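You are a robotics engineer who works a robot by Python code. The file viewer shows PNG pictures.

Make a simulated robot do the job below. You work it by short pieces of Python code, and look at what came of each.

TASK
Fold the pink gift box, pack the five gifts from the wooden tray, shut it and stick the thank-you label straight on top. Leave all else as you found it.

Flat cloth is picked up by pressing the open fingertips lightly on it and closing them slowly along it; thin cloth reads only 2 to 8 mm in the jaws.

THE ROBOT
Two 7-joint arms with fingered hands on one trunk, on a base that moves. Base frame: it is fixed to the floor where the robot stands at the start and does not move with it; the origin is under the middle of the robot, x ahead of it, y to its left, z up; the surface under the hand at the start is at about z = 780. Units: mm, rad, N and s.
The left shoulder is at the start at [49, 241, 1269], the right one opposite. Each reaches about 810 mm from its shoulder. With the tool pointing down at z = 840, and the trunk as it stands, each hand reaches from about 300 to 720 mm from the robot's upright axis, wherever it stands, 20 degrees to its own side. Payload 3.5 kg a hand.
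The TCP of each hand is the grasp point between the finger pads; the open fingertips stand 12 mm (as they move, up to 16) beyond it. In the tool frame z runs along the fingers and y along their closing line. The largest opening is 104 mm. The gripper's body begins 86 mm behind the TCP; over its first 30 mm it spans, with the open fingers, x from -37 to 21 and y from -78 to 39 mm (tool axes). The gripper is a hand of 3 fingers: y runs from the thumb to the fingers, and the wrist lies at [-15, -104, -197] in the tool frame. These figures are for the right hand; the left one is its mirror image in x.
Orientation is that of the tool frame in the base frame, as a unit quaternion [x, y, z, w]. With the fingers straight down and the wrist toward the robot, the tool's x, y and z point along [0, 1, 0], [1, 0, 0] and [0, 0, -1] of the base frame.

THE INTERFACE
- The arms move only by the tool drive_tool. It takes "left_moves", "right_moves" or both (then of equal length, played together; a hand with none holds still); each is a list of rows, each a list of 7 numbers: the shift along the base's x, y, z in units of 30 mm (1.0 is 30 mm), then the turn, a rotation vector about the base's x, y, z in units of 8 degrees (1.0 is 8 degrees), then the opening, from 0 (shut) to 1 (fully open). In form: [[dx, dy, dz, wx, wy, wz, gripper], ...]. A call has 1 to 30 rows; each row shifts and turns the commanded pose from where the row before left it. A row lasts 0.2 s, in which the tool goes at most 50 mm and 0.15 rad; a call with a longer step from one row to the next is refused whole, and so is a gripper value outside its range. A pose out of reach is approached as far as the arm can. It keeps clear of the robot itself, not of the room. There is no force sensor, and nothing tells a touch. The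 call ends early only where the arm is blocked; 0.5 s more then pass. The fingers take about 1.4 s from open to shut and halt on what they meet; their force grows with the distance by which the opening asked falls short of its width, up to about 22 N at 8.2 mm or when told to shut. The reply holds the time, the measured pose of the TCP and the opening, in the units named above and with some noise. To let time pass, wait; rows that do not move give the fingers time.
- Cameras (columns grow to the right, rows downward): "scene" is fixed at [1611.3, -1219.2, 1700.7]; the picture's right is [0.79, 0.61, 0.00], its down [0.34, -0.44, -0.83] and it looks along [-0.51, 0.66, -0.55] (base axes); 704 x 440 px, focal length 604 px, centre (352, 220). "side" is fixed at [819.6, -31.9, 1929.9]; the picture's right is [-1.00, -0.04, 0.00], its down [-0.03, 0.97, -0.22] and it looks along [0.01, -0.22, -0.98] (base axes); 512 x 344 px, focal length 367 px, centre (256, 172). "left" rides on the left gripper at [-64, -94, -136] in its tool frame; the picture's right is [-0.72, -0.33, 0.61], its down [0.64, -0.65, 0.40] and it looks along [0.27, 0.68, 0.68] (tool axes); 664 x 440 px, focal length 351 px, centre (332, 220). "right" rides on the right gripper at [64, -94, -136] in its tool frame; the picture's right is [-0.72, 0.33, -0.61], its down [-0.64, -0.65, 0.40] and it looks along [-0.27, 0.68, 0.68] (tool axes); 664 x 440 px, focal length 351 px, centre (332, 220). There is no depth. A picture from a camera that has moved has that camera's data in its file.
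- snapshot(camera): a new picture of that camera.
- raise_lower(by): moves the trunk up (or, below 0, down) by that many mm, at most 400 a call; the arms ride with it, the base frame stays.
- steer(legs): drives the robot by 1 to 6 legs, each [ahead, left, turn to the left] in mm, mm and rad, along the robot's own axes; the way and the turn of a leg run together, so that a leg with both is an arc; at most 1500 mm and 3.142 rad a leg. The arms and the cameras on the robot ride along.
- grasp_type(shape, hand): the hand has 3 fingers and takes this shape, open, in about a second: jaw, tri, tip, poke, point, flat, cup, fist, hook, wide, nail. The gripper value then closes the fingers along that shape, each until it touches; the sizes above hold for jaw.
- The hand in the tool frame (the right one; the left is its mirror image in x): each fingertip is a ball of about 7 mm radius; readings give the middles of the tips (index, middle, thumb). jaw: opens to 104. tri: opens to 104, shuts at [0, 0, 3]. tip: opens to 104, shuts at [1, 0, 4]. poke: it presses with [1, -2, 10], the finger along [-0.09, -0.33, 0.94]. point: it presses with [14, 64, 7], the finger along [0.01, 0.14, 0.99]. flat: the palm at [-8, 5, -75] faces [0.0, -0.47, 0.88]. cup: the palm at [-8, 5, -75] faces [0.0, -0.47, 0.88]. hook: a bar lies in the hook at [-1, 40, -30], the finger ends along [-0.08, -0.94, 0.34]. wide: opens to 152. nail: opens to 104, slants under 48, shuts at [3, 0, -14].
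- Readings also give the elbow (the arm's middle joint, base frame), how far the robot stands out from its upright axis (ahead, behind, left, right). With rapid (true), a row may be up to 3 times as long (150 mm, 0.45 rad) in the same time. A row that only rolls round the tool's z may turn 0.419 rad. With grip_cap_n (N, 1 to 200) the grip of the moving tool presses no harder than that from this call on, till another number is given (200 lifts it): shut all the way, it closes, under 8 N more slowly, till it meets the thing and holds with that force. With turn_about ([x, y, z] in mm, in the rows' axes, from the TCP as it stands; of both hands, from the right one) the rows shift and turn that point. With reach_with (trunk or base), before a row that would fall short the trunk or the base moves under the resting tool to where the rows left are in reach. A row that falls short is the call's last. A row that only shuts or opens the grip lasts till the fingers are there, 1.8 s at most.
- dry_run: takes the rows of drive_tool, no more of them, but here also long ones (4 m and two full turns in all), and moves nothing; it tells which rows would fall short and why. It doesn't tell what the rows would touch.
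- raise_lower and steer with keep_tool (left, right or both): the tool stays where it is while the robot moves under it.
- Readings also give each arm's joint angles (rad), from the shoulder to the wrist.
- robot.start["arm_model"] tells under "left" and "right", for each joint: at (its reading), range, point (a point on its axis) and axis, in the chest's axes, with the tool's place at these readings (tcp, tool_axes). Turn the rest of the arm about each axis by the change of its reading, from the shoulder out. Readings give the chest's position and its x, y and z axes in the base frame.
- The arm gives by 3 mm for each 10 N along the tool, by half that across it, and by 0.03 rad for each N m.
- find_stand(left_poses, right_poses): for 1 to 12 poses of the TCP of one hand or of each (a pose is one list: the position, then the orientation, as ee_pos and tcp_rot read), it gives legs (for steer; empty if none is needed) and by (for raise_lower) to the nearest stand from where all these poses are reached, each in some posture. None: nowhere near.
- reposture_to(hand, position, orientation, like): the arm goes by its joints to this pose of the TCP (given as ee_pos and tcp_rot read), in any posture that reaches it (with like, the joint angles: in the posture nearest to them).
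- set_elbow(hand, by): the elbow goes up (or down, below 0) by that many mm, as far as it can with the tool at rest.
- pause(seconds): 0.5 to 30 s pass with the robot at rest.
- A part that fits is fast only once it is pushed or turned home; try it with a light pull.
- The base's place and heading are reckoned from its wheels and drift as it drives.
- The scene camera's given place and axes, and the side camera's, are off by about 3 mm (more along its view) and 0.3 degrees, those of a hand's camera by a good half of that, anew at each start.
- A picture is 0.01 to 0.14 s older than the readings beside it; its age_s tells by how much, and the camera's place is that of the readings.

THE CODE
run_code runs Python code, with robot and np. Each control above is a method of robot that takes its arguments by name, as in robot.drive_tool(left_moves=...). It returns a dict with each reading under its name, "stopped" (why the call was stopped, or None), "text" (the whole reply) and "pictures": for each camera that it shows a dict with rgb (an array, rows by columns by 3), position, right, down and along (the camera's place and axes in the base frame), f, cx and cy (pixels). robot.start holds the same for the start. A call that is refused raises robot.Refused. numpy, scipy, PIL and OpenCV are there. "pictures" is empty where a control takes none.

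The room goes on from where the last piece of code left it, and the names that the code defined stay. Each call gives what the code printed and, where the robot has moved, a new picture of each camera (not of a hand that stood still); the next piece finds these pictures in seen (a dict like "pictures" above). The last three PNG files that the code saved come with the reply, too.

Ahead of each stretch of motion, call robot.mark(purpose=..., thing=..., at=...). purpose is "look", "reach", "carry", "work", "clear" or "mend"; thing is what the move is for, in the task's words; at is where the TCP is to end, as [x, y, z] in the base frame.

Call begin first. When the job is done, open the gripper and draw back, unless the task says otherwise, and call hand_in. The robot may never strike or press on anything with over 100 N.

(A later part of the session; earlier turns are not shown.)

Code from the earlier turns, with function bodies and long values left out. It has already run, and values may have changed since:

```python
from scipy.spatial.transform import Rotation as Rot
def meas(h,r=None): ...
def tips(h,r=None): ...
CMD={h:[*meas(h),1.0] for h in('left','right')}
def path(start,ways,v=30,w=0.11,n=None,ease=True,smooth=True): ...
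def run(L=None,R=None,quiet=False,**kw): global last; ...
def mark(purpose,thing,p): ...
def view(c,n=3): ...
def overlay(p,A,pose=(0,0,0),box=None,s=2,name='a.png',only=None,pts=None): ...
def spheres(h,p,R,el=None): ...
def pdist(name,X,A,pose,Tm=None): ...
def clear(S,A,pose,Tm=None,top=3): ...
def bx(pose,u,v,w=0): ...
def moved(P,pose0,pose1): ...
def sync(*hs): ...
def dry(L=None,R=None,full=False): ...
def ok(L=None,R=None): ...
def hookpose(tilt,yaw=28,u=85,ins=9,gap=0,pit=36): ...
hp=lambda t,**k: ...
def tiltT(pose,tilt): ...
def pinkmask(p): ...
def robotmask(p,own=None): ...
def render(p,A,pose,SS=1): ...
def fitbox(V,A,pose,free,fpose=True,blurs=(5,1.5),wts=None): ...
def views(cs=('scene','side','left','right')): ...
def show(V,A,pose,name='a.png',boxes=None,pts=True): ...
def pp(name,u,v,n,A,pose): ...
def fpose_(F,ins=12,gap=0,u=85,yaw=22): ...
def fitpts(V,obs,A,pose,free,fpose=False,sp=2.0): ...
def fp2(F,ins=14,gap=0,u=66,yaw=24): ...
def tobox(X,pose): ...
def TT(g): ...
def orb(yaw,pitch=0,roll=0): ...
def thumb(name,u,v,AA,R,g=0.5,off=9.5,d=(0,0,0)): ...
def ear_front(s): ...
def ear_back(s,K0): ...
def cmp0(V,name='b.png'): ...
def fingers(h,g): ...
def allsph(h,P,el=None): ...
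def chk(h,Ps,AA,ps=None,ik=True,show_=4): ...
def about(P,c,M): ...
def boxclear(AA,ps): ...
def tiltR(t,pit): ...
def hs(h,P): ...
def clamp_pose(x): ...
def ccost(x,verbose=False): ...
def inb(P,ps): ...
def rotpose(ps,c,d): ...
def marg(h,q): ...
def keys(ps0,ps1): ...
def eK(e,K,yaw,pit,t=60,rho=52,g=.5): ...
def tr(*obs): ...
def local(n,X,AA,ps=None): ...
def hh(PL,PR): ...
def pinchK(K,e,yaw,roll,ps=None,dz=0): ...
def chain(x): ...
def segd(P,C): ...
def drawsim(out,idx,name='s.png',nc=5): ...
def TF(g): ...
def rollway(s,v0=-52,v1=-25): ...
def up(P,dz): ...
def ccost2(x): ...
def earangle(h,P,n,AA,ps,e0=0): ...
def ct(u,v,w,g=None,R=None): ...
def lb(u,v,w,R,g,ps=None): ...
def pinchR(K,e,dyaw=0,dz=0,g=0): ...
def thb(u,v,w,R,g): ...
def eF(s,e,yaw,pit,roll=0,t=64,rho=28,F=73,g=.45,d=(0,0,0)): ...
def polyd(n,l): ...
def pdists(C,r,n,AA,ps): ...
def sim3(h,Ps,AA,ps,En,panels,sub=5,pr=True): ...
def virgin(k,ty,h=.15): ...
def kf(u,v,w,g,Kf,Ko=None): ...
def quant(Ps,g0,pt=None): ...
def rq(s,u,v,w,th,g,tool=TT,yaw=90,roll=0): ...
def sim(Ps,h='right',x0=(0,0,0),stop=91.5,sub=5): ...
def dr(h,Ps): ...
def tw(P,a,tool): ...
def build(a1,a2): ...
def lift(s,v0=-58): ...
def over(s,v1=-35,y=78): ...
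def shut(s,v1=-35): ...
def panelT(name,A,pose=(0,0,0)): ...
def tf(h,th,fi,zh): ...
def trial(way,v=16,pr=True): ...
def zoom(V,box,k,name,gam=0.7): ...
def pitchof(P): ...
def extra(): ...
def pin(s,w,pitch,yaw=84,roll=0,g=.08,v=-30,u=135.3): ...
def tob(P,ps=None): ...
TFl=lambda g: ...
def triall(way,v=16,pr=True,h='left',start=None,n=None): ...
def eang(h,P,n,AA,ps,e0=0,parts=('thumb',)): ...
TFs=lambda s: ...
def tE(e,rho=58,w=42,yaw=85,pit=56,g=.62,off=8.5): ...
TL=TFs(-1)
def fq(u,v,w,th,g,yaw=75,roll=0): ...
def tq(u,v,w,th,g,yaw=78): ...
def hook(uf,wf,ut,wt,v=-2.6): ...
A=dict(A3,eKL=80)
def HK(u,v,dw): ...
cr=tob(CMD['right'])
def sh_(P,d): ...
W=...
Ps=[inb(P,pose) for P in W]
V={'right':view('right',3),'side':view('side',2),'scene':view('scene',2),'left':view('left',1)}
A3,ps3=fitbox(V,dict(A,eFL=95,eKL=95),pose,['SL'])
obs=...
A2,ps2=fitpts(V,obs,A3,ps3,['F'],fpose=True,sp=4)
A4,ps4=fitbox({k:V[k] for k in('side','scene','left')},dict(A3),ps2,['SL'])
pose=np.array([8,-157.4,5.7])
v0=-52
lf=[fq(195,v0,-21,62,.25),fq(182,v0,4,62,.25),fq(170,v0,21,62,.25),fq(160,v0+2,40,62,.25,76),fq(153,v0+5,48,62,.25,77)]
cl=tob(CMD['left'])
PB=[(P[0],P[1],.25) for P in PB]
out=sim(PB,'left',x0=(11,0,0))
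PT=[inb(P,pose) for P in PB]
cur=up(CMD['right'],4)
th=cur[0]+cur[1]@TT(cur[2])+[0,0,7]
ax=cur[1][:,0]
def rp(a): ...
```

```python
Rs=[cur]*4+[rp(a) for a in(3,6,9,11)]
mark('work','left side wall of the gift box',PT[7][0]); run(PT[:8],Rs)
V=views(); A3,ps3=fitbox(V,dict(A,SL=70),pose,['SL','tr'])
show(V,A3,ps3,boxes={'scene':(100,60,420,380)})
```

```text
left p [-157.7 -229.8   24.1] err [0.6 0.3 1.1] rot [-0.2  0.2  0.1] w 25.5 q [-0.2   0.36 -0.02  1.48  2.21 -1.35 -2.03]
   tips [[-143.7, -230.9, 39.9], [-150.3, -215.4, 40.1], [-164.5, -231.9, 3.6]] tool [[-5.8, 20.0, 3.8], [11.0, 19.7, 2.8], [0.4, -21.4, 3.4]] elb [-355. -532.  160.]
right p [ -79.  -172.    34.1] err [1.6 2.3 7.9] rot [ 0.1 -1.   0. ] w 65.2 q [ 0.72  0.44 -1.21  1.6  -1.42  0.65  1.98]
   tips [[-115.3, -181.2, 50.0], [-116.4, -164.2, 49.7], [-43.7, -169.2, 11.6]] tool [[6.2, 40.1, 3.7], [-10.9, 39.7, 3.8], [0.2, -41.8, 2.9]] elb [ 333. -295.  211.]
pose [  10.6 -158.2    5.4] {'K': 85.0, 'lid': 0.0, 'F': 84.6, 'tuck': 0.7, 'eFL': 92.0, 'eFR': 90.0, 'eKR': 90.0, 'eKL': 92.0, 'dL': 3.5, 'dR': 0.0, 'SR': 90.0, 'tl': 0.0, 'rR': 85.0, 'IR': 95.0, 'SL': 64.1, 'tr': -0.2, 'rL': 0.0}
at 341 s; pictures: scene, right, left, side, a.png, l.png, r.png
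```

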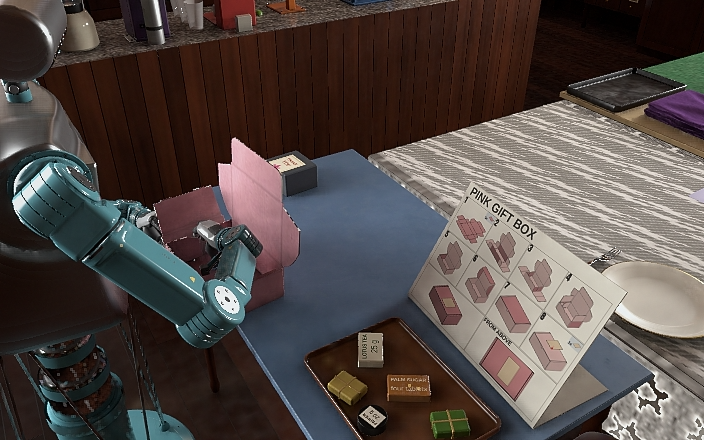

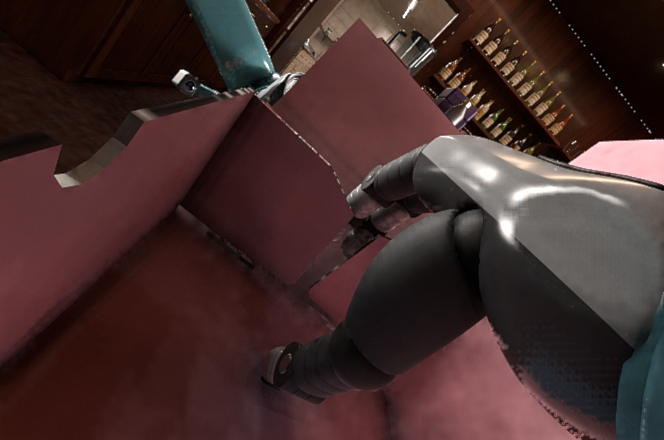

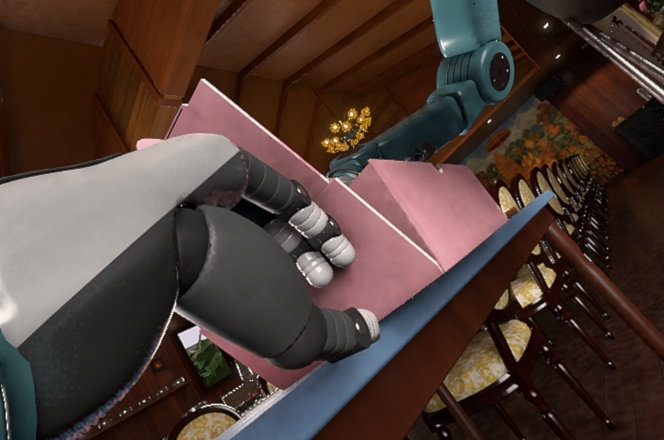

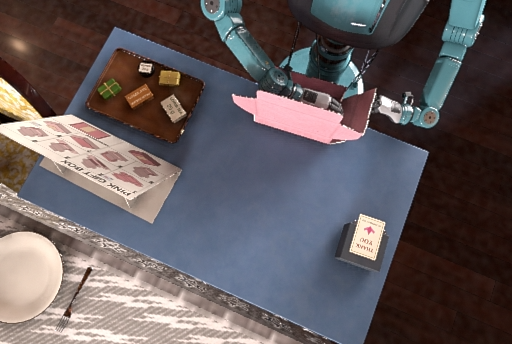

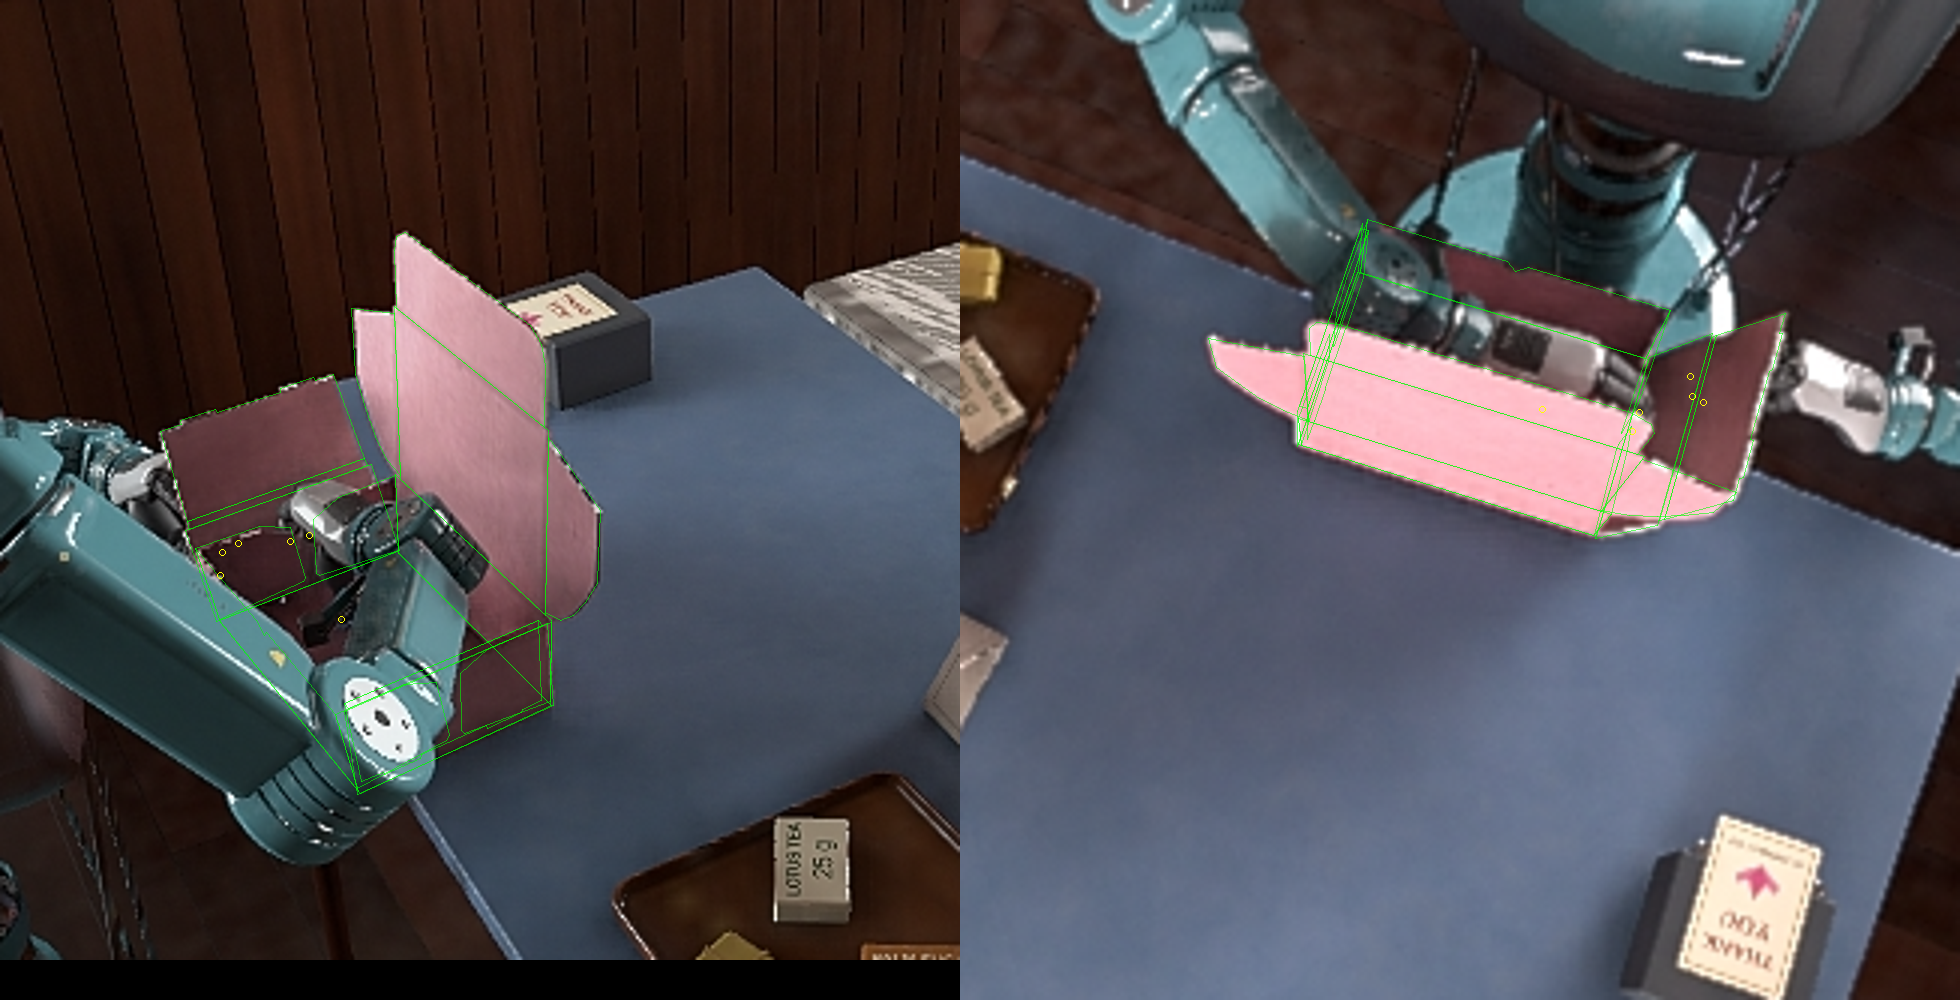

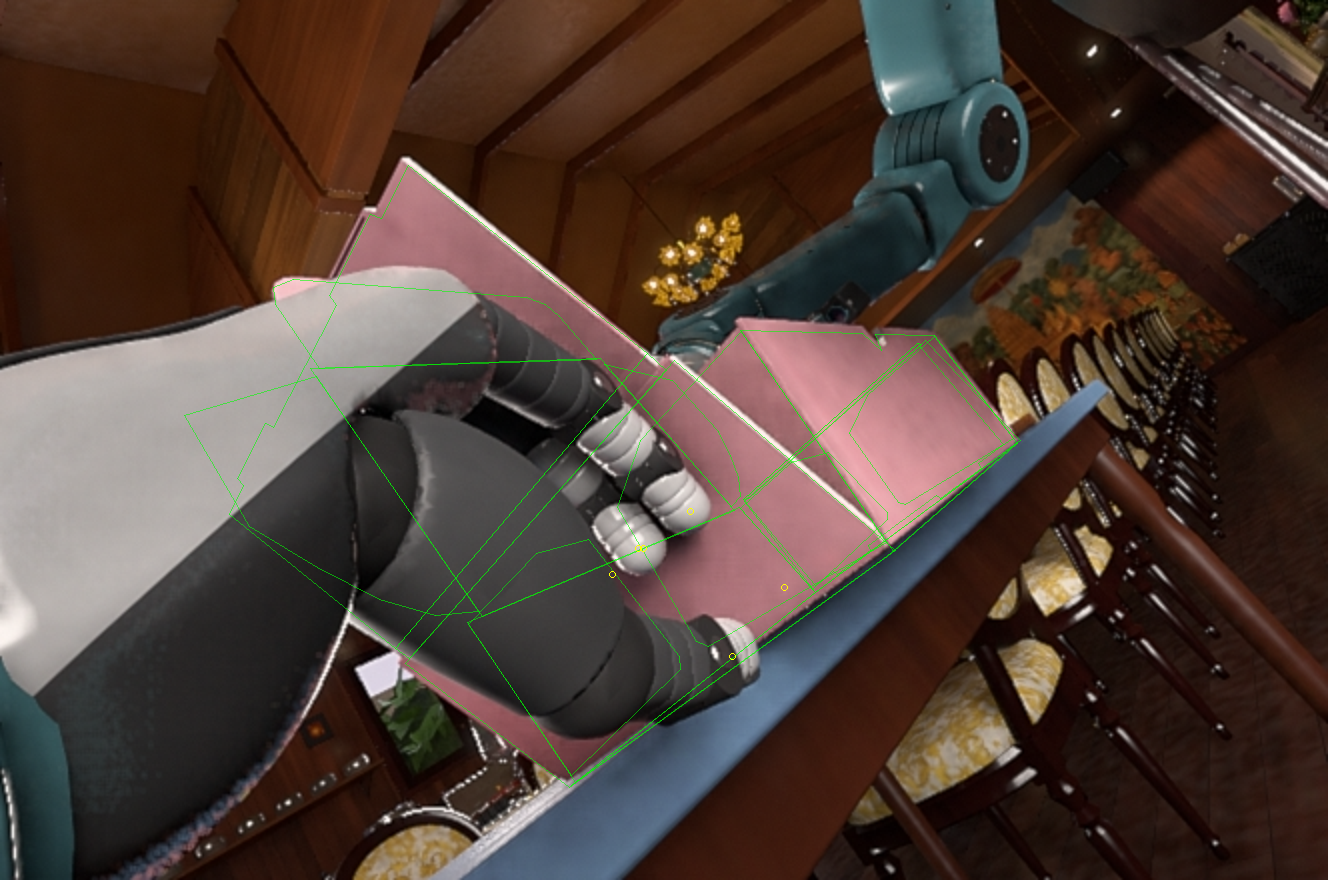

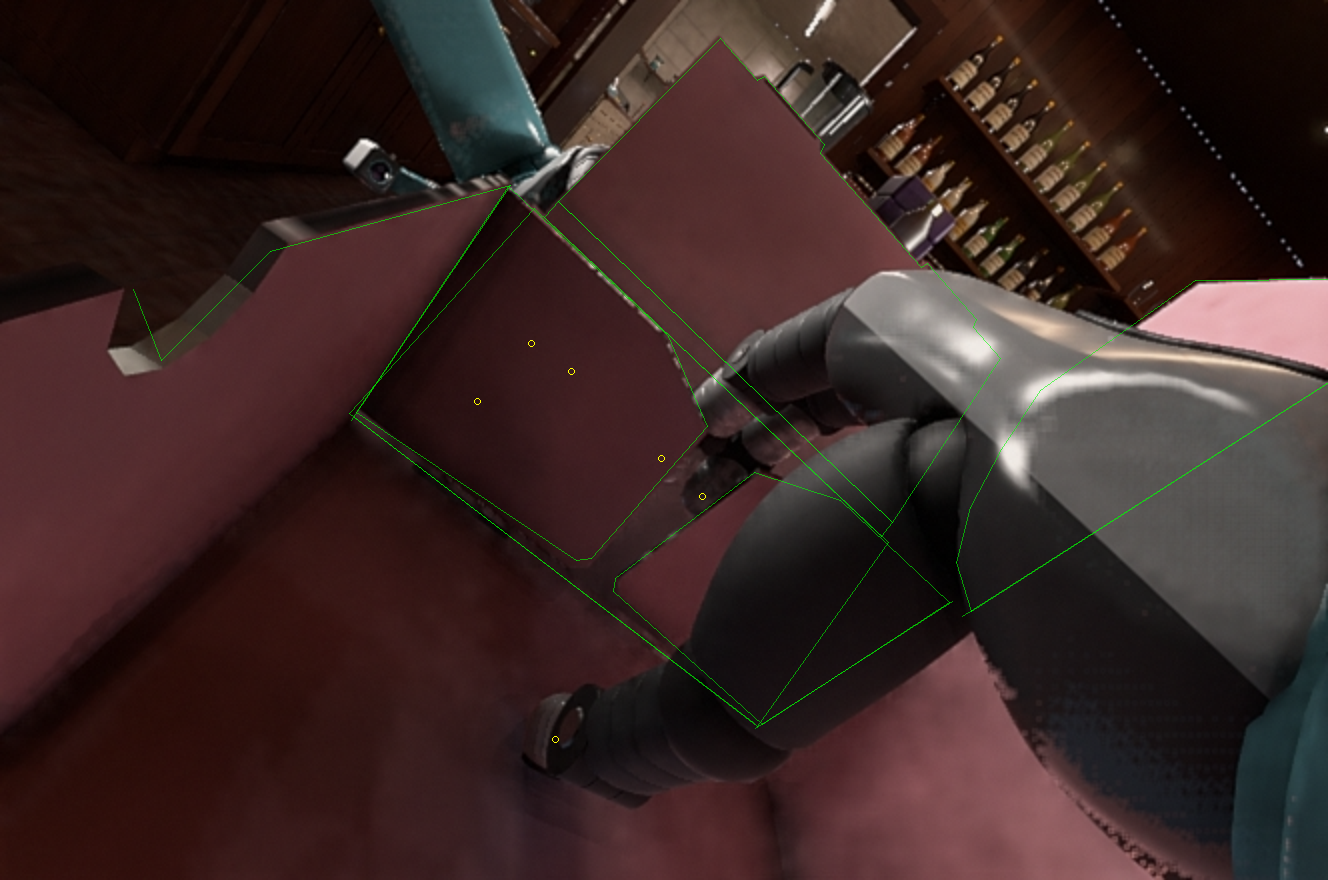

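```python
pose=np.array([10.4,-158.1,5.4])
L1=[inb(P,pose) for P in PB]
Pe=((L1[5][0]*.6+L1[6][0]*.4),L1[5][1],.25)
mark('work','left side wall of the gift box',L1[8][0]); run([L1[7],L1[8],L1[8]],None,quiet=True)
V=views(('side','scene','left')); A3,ps3=fitbox(V,dict(A,SL=75),pose,['SL'])
g=CMD['right'][2]; an=rq(1,-3,20,9,0,g,TF,78,0)
cr=tob(CMD['right'])
W=[up(cr,12),rq(1,-122,-3,86,22,g,TF,90),rq(1,-75,6,88,10,g,TF,85),rq(1,-12,18,50,1,g,TF,79),up(an,9)]
Rs=triall(W,h='right',v=28,pr=False); Rs=[(P[0],P[1],g) for P in Rs]; Rs+=path(Rs[-1],[inb(up(an,-6),pose)],n=2,ease=False); chk('right',Rs[1:-2],dict(A,SL=55)); print(dr('right',Rs)); ANC=Rs[-1]
mark('clear','left side wall of the gift box',Pe[0]); run([L1[7],L1[6],Pe],None,quiet=True)
mark('reach','floor of the gift box',ANC[0]); run(None,Rs)
V=views(); A3,ps3=fitbox(V,dict(A,SL=50,eFL=81,eKL=81),pose,['SL','K','F'])
show(V,A3,ps3,boxes={'scene':(100,60,420,380)})
```

```text
pose [   9.5 -158.5    5.1] {'K': 85.0, 'lid': 0.0, 'F': 84.6, 'tuck': 0.7, 'eFL': 92.0, 'eFR': 90.0, 'eKR': 90.0, 'eKL': 92.0, 'dL': 3.5, 'dR': 0.0, 'SR': 90.0, 'tl': 0.0, 'rR': 85.0, 'IR': 95.0, 'SL': 76.8, 'tr': 0.0, 'rL': 0.0}
 chk right 7 ikerr 0 [('fing', 'eFL', 8, '@0'), ('fing', 'base', 8, '@6'), ('thumb', 'base', 8, '@6'), ('fing', 'eKL', 10, '@0')]
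every row is in reach
right p [  45.3 -144.    14.5] err [0.4 1.5 7.5] rot [0.1 0.2 0.2] w 65.0 q [ 0.93  0.66 -1.38  1.81 -1.96  0.82  2.72]
   tips [[4.7, -145.7, 10.9], [8.7, -129.0, 11.6], [87.5, -148.4, 11.0]] tool [[6.2, 40.1, 3.7], [-10.8, 38.0, 3.1], [-0.3, -42.5, 3.4]] elb [ 390. -270.  266.]
pose [  22.5 -156.7    7. ] {'K': 85.2, 'lid': 0.0, 'F': 84.9, 'tuck': 0.7, 'eFL': 81.0, 'eFR': 90.0, 'eKR': 90.0, 'eKL': 81.0, 'dL': 3.5, 'dR': 0.0, 'SR': 90.0, 'tl': 0.0, 'rR': 85.0, 'IR': 95.0, 'SL': 45.5, 'tr': 0.0, 'rL': 0.0}
at 346 s; pictures: scene, right, left, side, a.png, l.png, r.png
```

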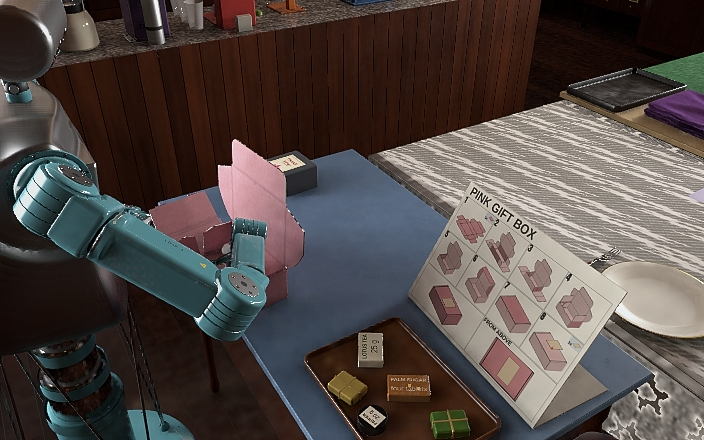

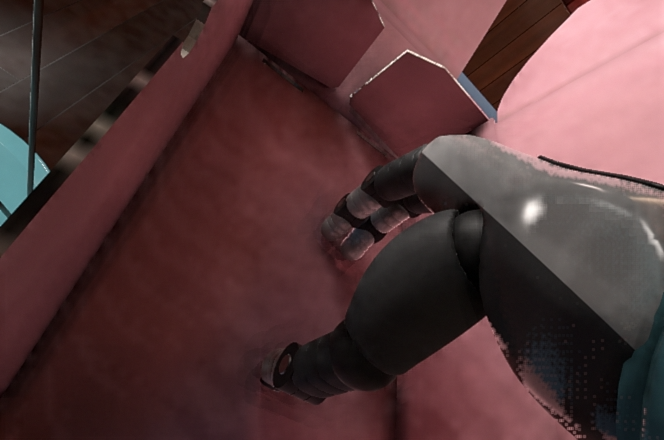

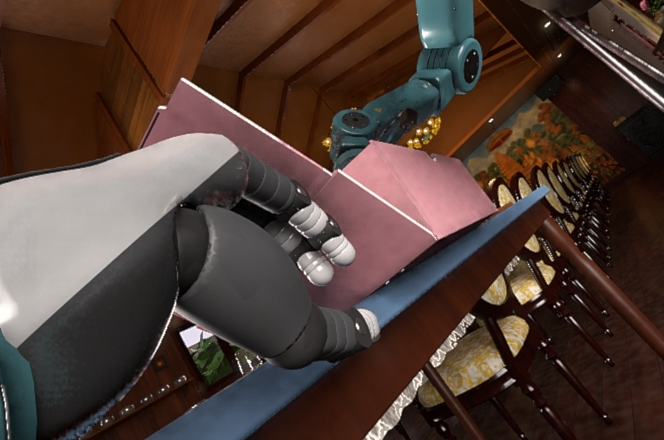

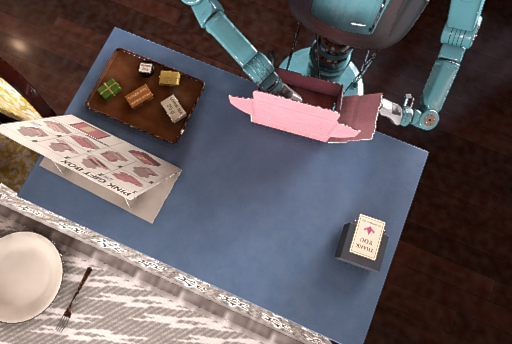

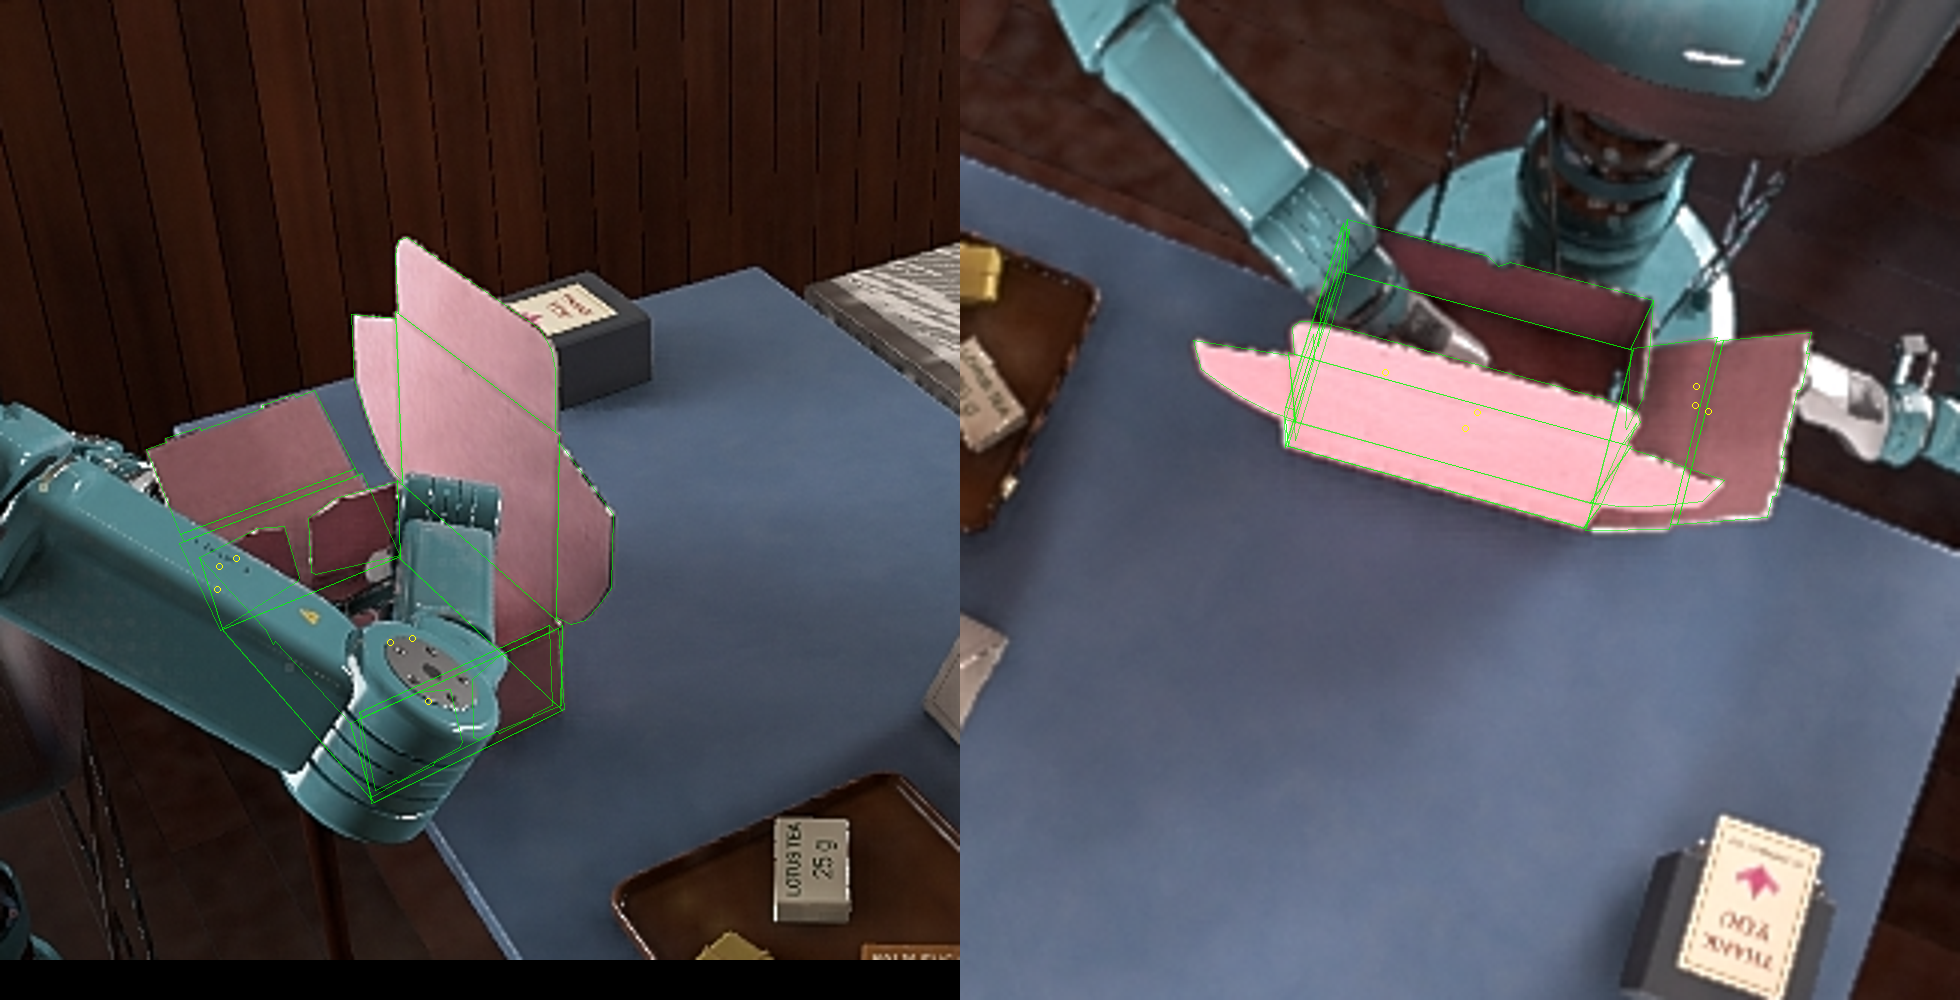

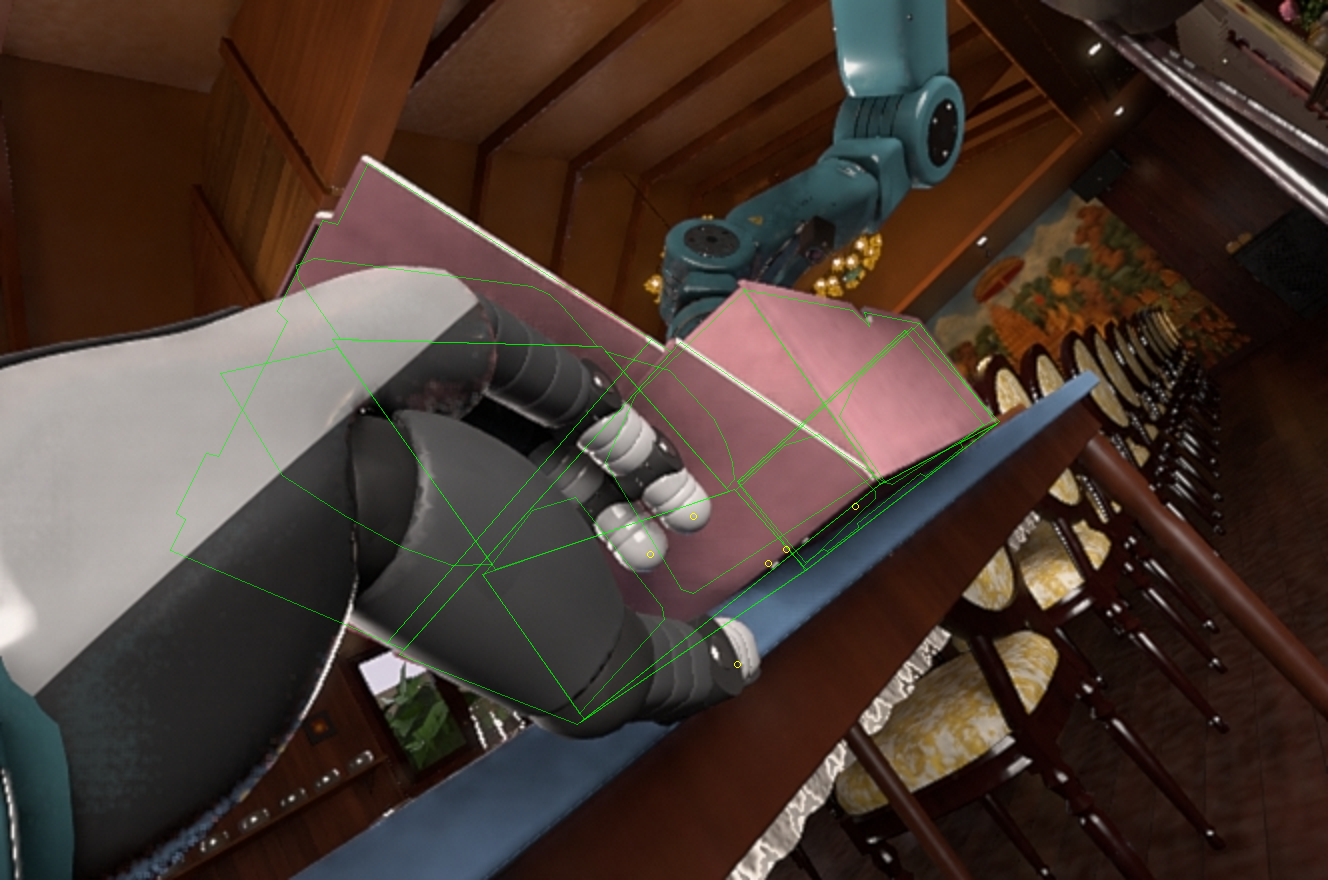

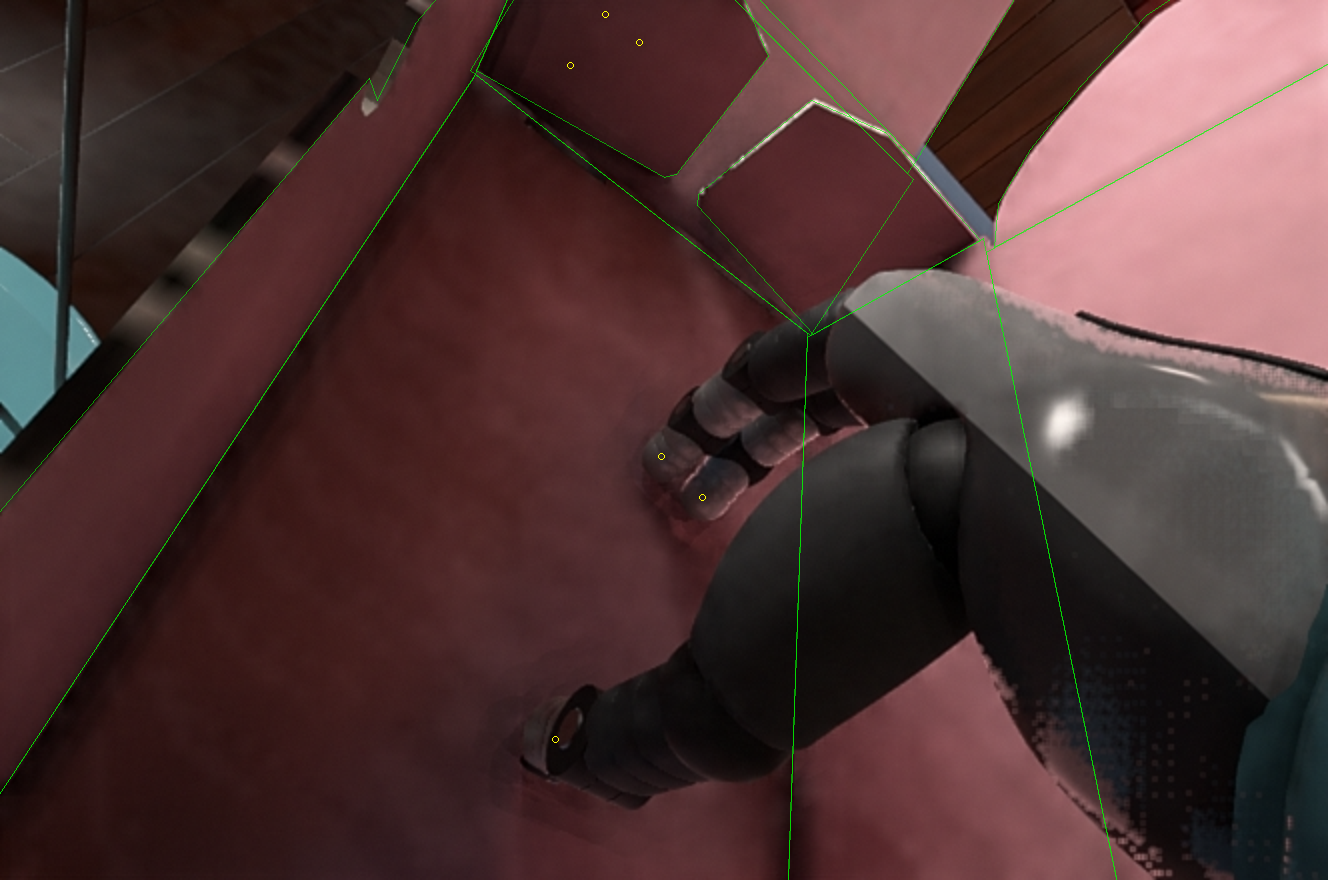

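```python
pose=ps3.copy(); A=dict(A3); ANC=(*meas('right'),CMD['right'][2])
print([np.round(tobox(t,pose),1) for t in tips('right')])
v0=-52
lf=[fq(170,v0,21,62,.25),fq(159,v0+2,40,62,.25,76),fq(144,v0+6,57,62,.25,77)]
PB=path(tob(CMD['left']),lf,v=12,w=.1,ease=False); PB=[(P[0],P[1],.25) for P in PB]
PT=[inb(P,pose) for P in PB]; print(len(PT),dr('left',PT))
mark('work','left side wall of the gift box',PT[-1][0]); run(PT[:3],None)
e=meas('right')[0]-CMD['right'][0]; print('right err',e.round(1))
if e[2]<10.5: run(PT[3:],None); print('right err',np.round(meas('right')[0]-CMD['right'][0],1))
V=views(); A3,ps3=fitbox(V,dict(A,SL=84,eFL=89,eKL=89),pose,['SL','K','F','tr'])
show(V,A3,ps3,boxes={'scene':(100,60,420,380)})
```

```text
[array([-16.3,  13.1,  10.9]), array([-10.3,  29.1,  11.6]), array([65.6,  0.2, 11. ])]
5 every row is in reach
left p [-140.9 -233.9   21.9] err [-0.  -0.9 -1.5] rot [-0.1  0.1 -0.1] w 25.0 q [-0.23  0.34 -0.04  1.52  2.2  -1.3  -2.05]
   tips [[-126.9, -234.7, 37.8], [-133.4, -218.6, 37.7], [-147.7, -236.1, 1.4]] tool [[-5.8, 20.0, 3.8], [11.5, 19.9, 3.6], [0.4, -21.4, 3.4]] elb [-344. -542.  161.]
right err [-0.4  1.   8. ]
left p [-125.9 -228.3   40.9] err [ 0.2 -1.6 -0.3] rot [-0.1 -0.1  0. ] w 26.5 q [-0.23  0.33 -0.05  1.6   2.17 -1.25 -1.98]
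   tips [[-113.7, -230.5, 55.2], [-116.7, -212.6, 58.4], [-132.6, -230.4, 20.4]] tool [[-6.2, 17.7, 2.8], [11.6, 22.0, 4.2], [0.4, -21.4, 3.4]] elb [-348. -543.  160.]
right err [1.1 0.8 8.2]
pose [  21.1 -157.3    6.9] {'K': 84.9, 'lid': 0.0, 'F': 84.9, 'tuck': 0.7, 'eFL': 89.0, 'eFR': 90.0, 'eKR': 90.0, 'eKL': 89.0, 'dL': 3.5, 'dR': 0.0, 'SR': 90.0, 'tl': 0.0, 'rR': 85.0, 'IR': 95.0, 'SL': 85.7, 'tr': -0.2, 'rL': 0.0}
at 348 s; pictures: scene, left, side, a.png, l.png, r.png
```

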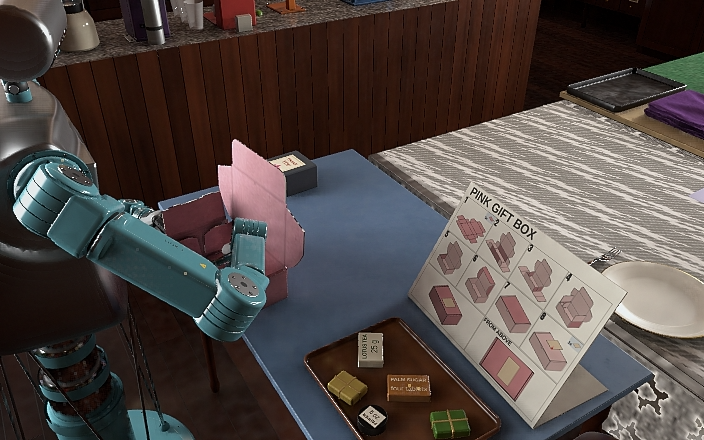

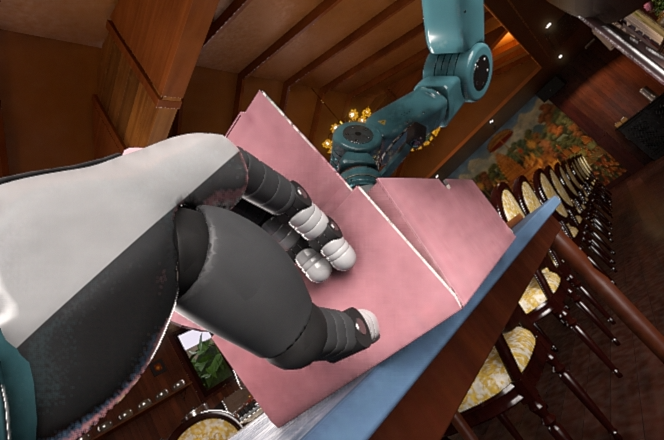

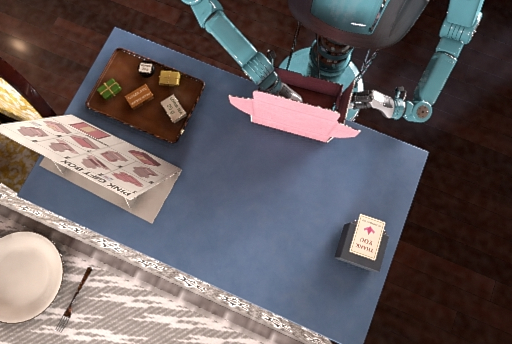

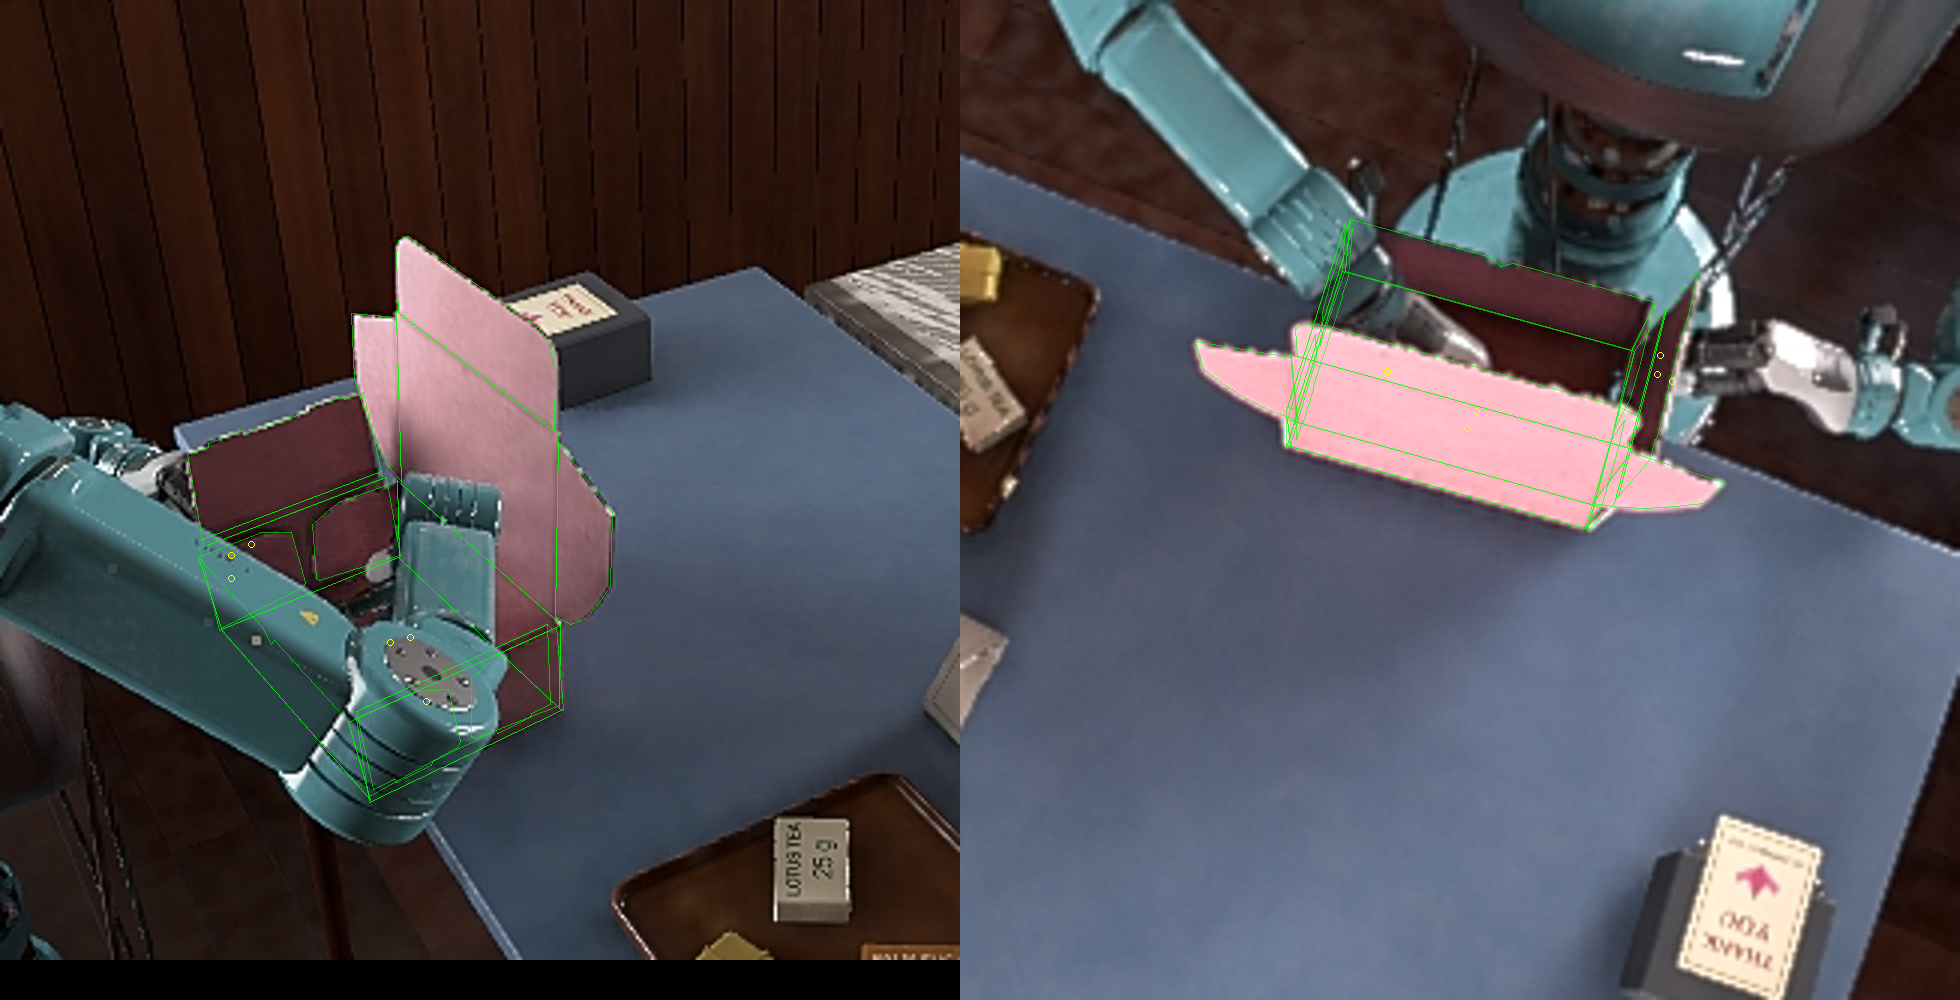

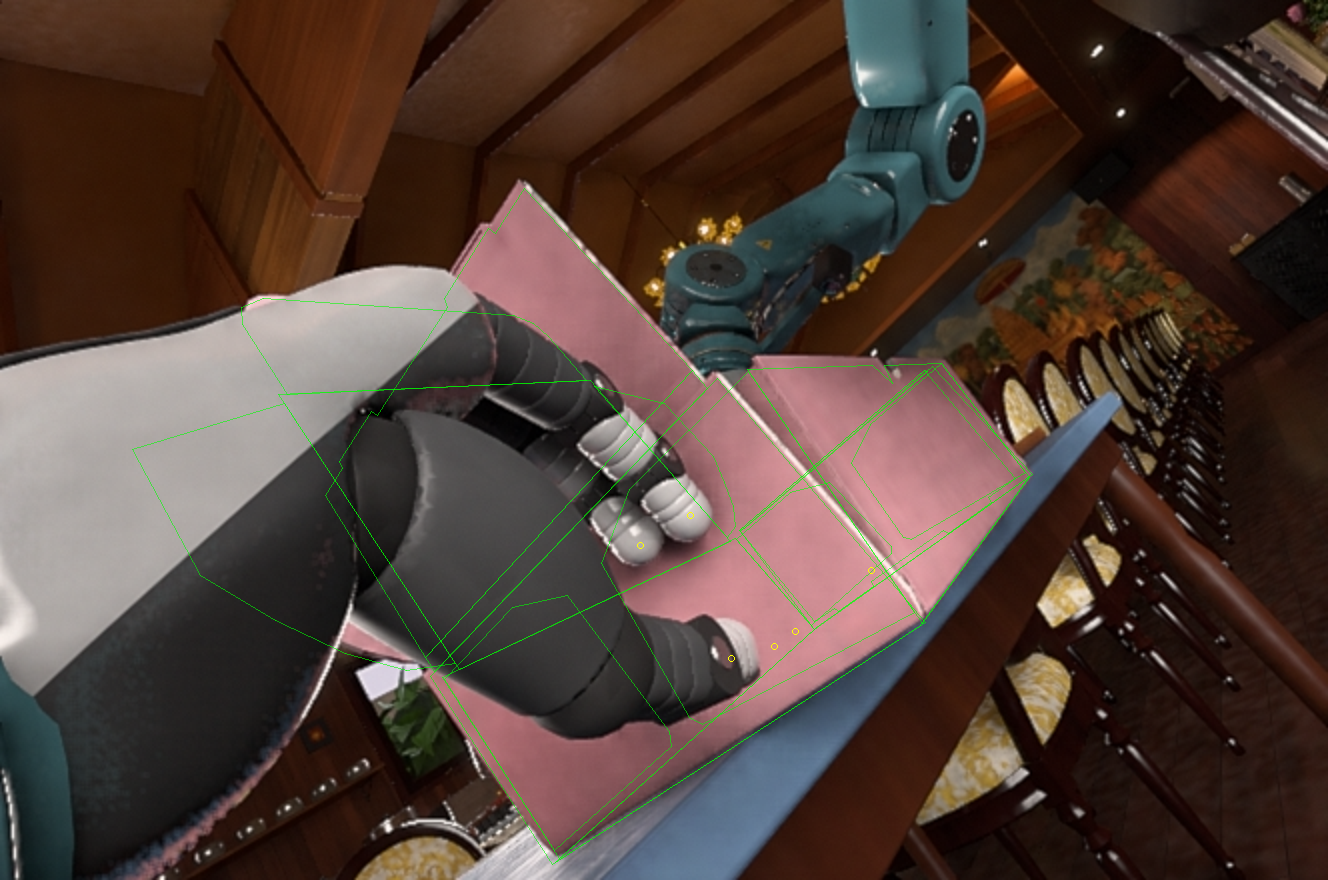

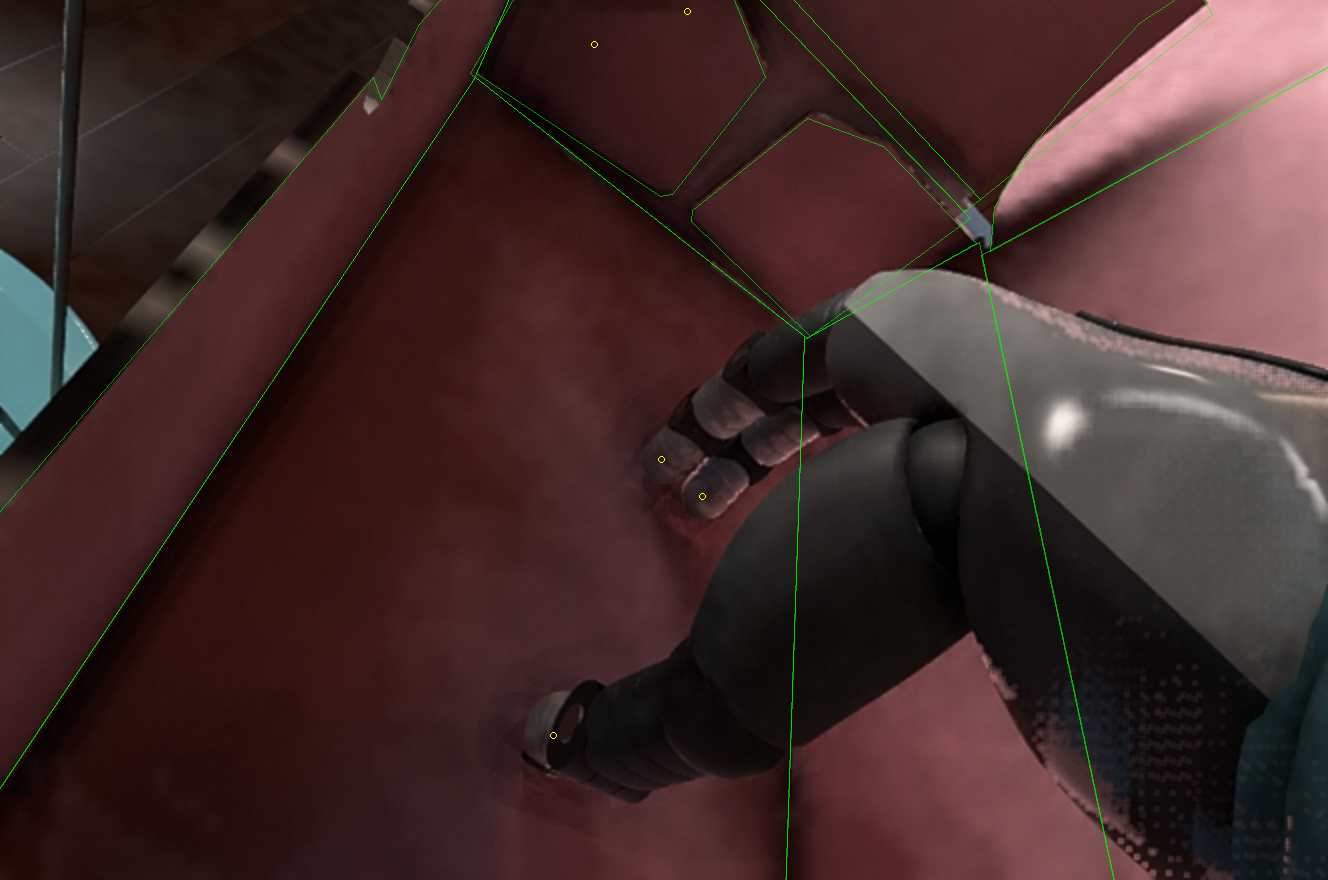

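```python
pose=np.array([21.8,-157,6.9]); A=dict(A3,tr=0)
v1=-30
ov=[fq(141,v1-12,88,62,.35,78),fq(135,v1-4,120,62,.6,78),fq(110,v1,122,58,.6,78),tq(138,v1,56,48,.6),tq(137.5,v1,55,28,.6,81),tq(137.5,v1,53,20,.6,83)]
cl=tob(CMD['left']); PB=quant(path(cl,ov,v=13,w=.1,ease=False),.25)
out=sim([cl]+PB,'left',x0=(86,0,0))[1:]
for i,(P,o) in enumerate(zip(PB,out)):
    Q=inb(P,pose); AA=dict(A,SL=o[0][0],rL=o[0][1],IL=o[0][2]); k,C,r=hs('right',ANC)
    print(i,o[0].round().astype(int),[str(a) for a in o[3]],round(o[4],1),round(P[2],2),np.round(P[0]+P[1]@TL(P[2])).astype(int),np.round(P[0]+P[1]@TT(P[2])).astype(int),hh(Q,ANC)[0],round(pdists(C,r,'IL',AA,pose)[0].min()))
PT=[inb(P,pose) for P in PB]; print(dr('left',PT))
mark('work','left inner wall of the gift box',PT[-1][0]); run(PT,None)
print([np.round(tobox(t,pose),1) for t in tips('left')])
V=views(); show(V,dict(A,SL=89,rL=60,IL=40),pose,boxes={'scene':(100,60,420,380)})
```

```text
0 [90  1  0] ['fing'] 0.0 0.3 [-142  -45   71] [-163  -52   32] 110 95
1 [89  3  2] ['fing'] 0.0 0.34 [-141  -42   85] [-165  -50   42] 112 95
2 [88  5  4] ['fing'] 0.0 0.47 [-138  -38  105] [-168  -47   49] 115 97
3 [89  5  4] ['fing'] 0.0 0.6 [-135  -34  120] [-171  -44   53] 119 96
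4 [92  9  8] ['fing'] 0.0 0.6 [-123  -32  122] [-162  -43   56] 111 92
5 [92 25 11] ['fing'] 0.0 0.6 [-108  -29  122] [-149  -41   57] 99 80
6 [92 40 12] ['fing'] 0.0 0.6 [-94 -21 117] [-141  -33   57] 83 57
7 [92 51 12] ['fing'] 0.0 0.6 [-85 -17 111] [-138  -30   56] 72 43
8 [92 59 13] ['fing'] 0.0 0.6 [-80 -17 106] [-137  -30   56] 64 36
9 [92 66 13] ['fing'] 0.0 0.6 [-76 -17 100] [-137  -30   55] 58 31
10 [92 69 17] ['fing'] 0.0 0.6 [-72 -17  94] [-137  -30   55] 51 27
11 [90 72 23] ['fing', 'thumb'] 0.0 0.6 [-68 -17  86] [-137  -30   54] 45 22
12 [90 74 29] ['fing', 'thumb'] 0.0 0.6 [-66 -19  78] [-138  -30   53] 37 17
every row is in reach
left p [ -76.8 -194.6   70.4] err [-0.2  0.2  1.3] rot [ 0.  -0.2 -0.2] w 63.8 q [ 0.14  0.58 -0.49  2.12  1.18 -1.02 -0.76]
   tips [[-38.2, -191.3, 79.4], [-42.0, -174.4, 79.7], [-111.1, -202.8, 54.3]] tool [[-6.0, 39.0, 4.8], [11.3, 39.4, 4.6], [0.2, -38.7, 2.9]] elb [-405. -441.  180.]
[array([-63.7, -26.9,  79.4]), array([-65.4,  -9.6,  79.7]), array([-137.4,  -29.5,   54.3])]
at 351 s; pictures: scene, left, side, a.png, l.png, r.png
```

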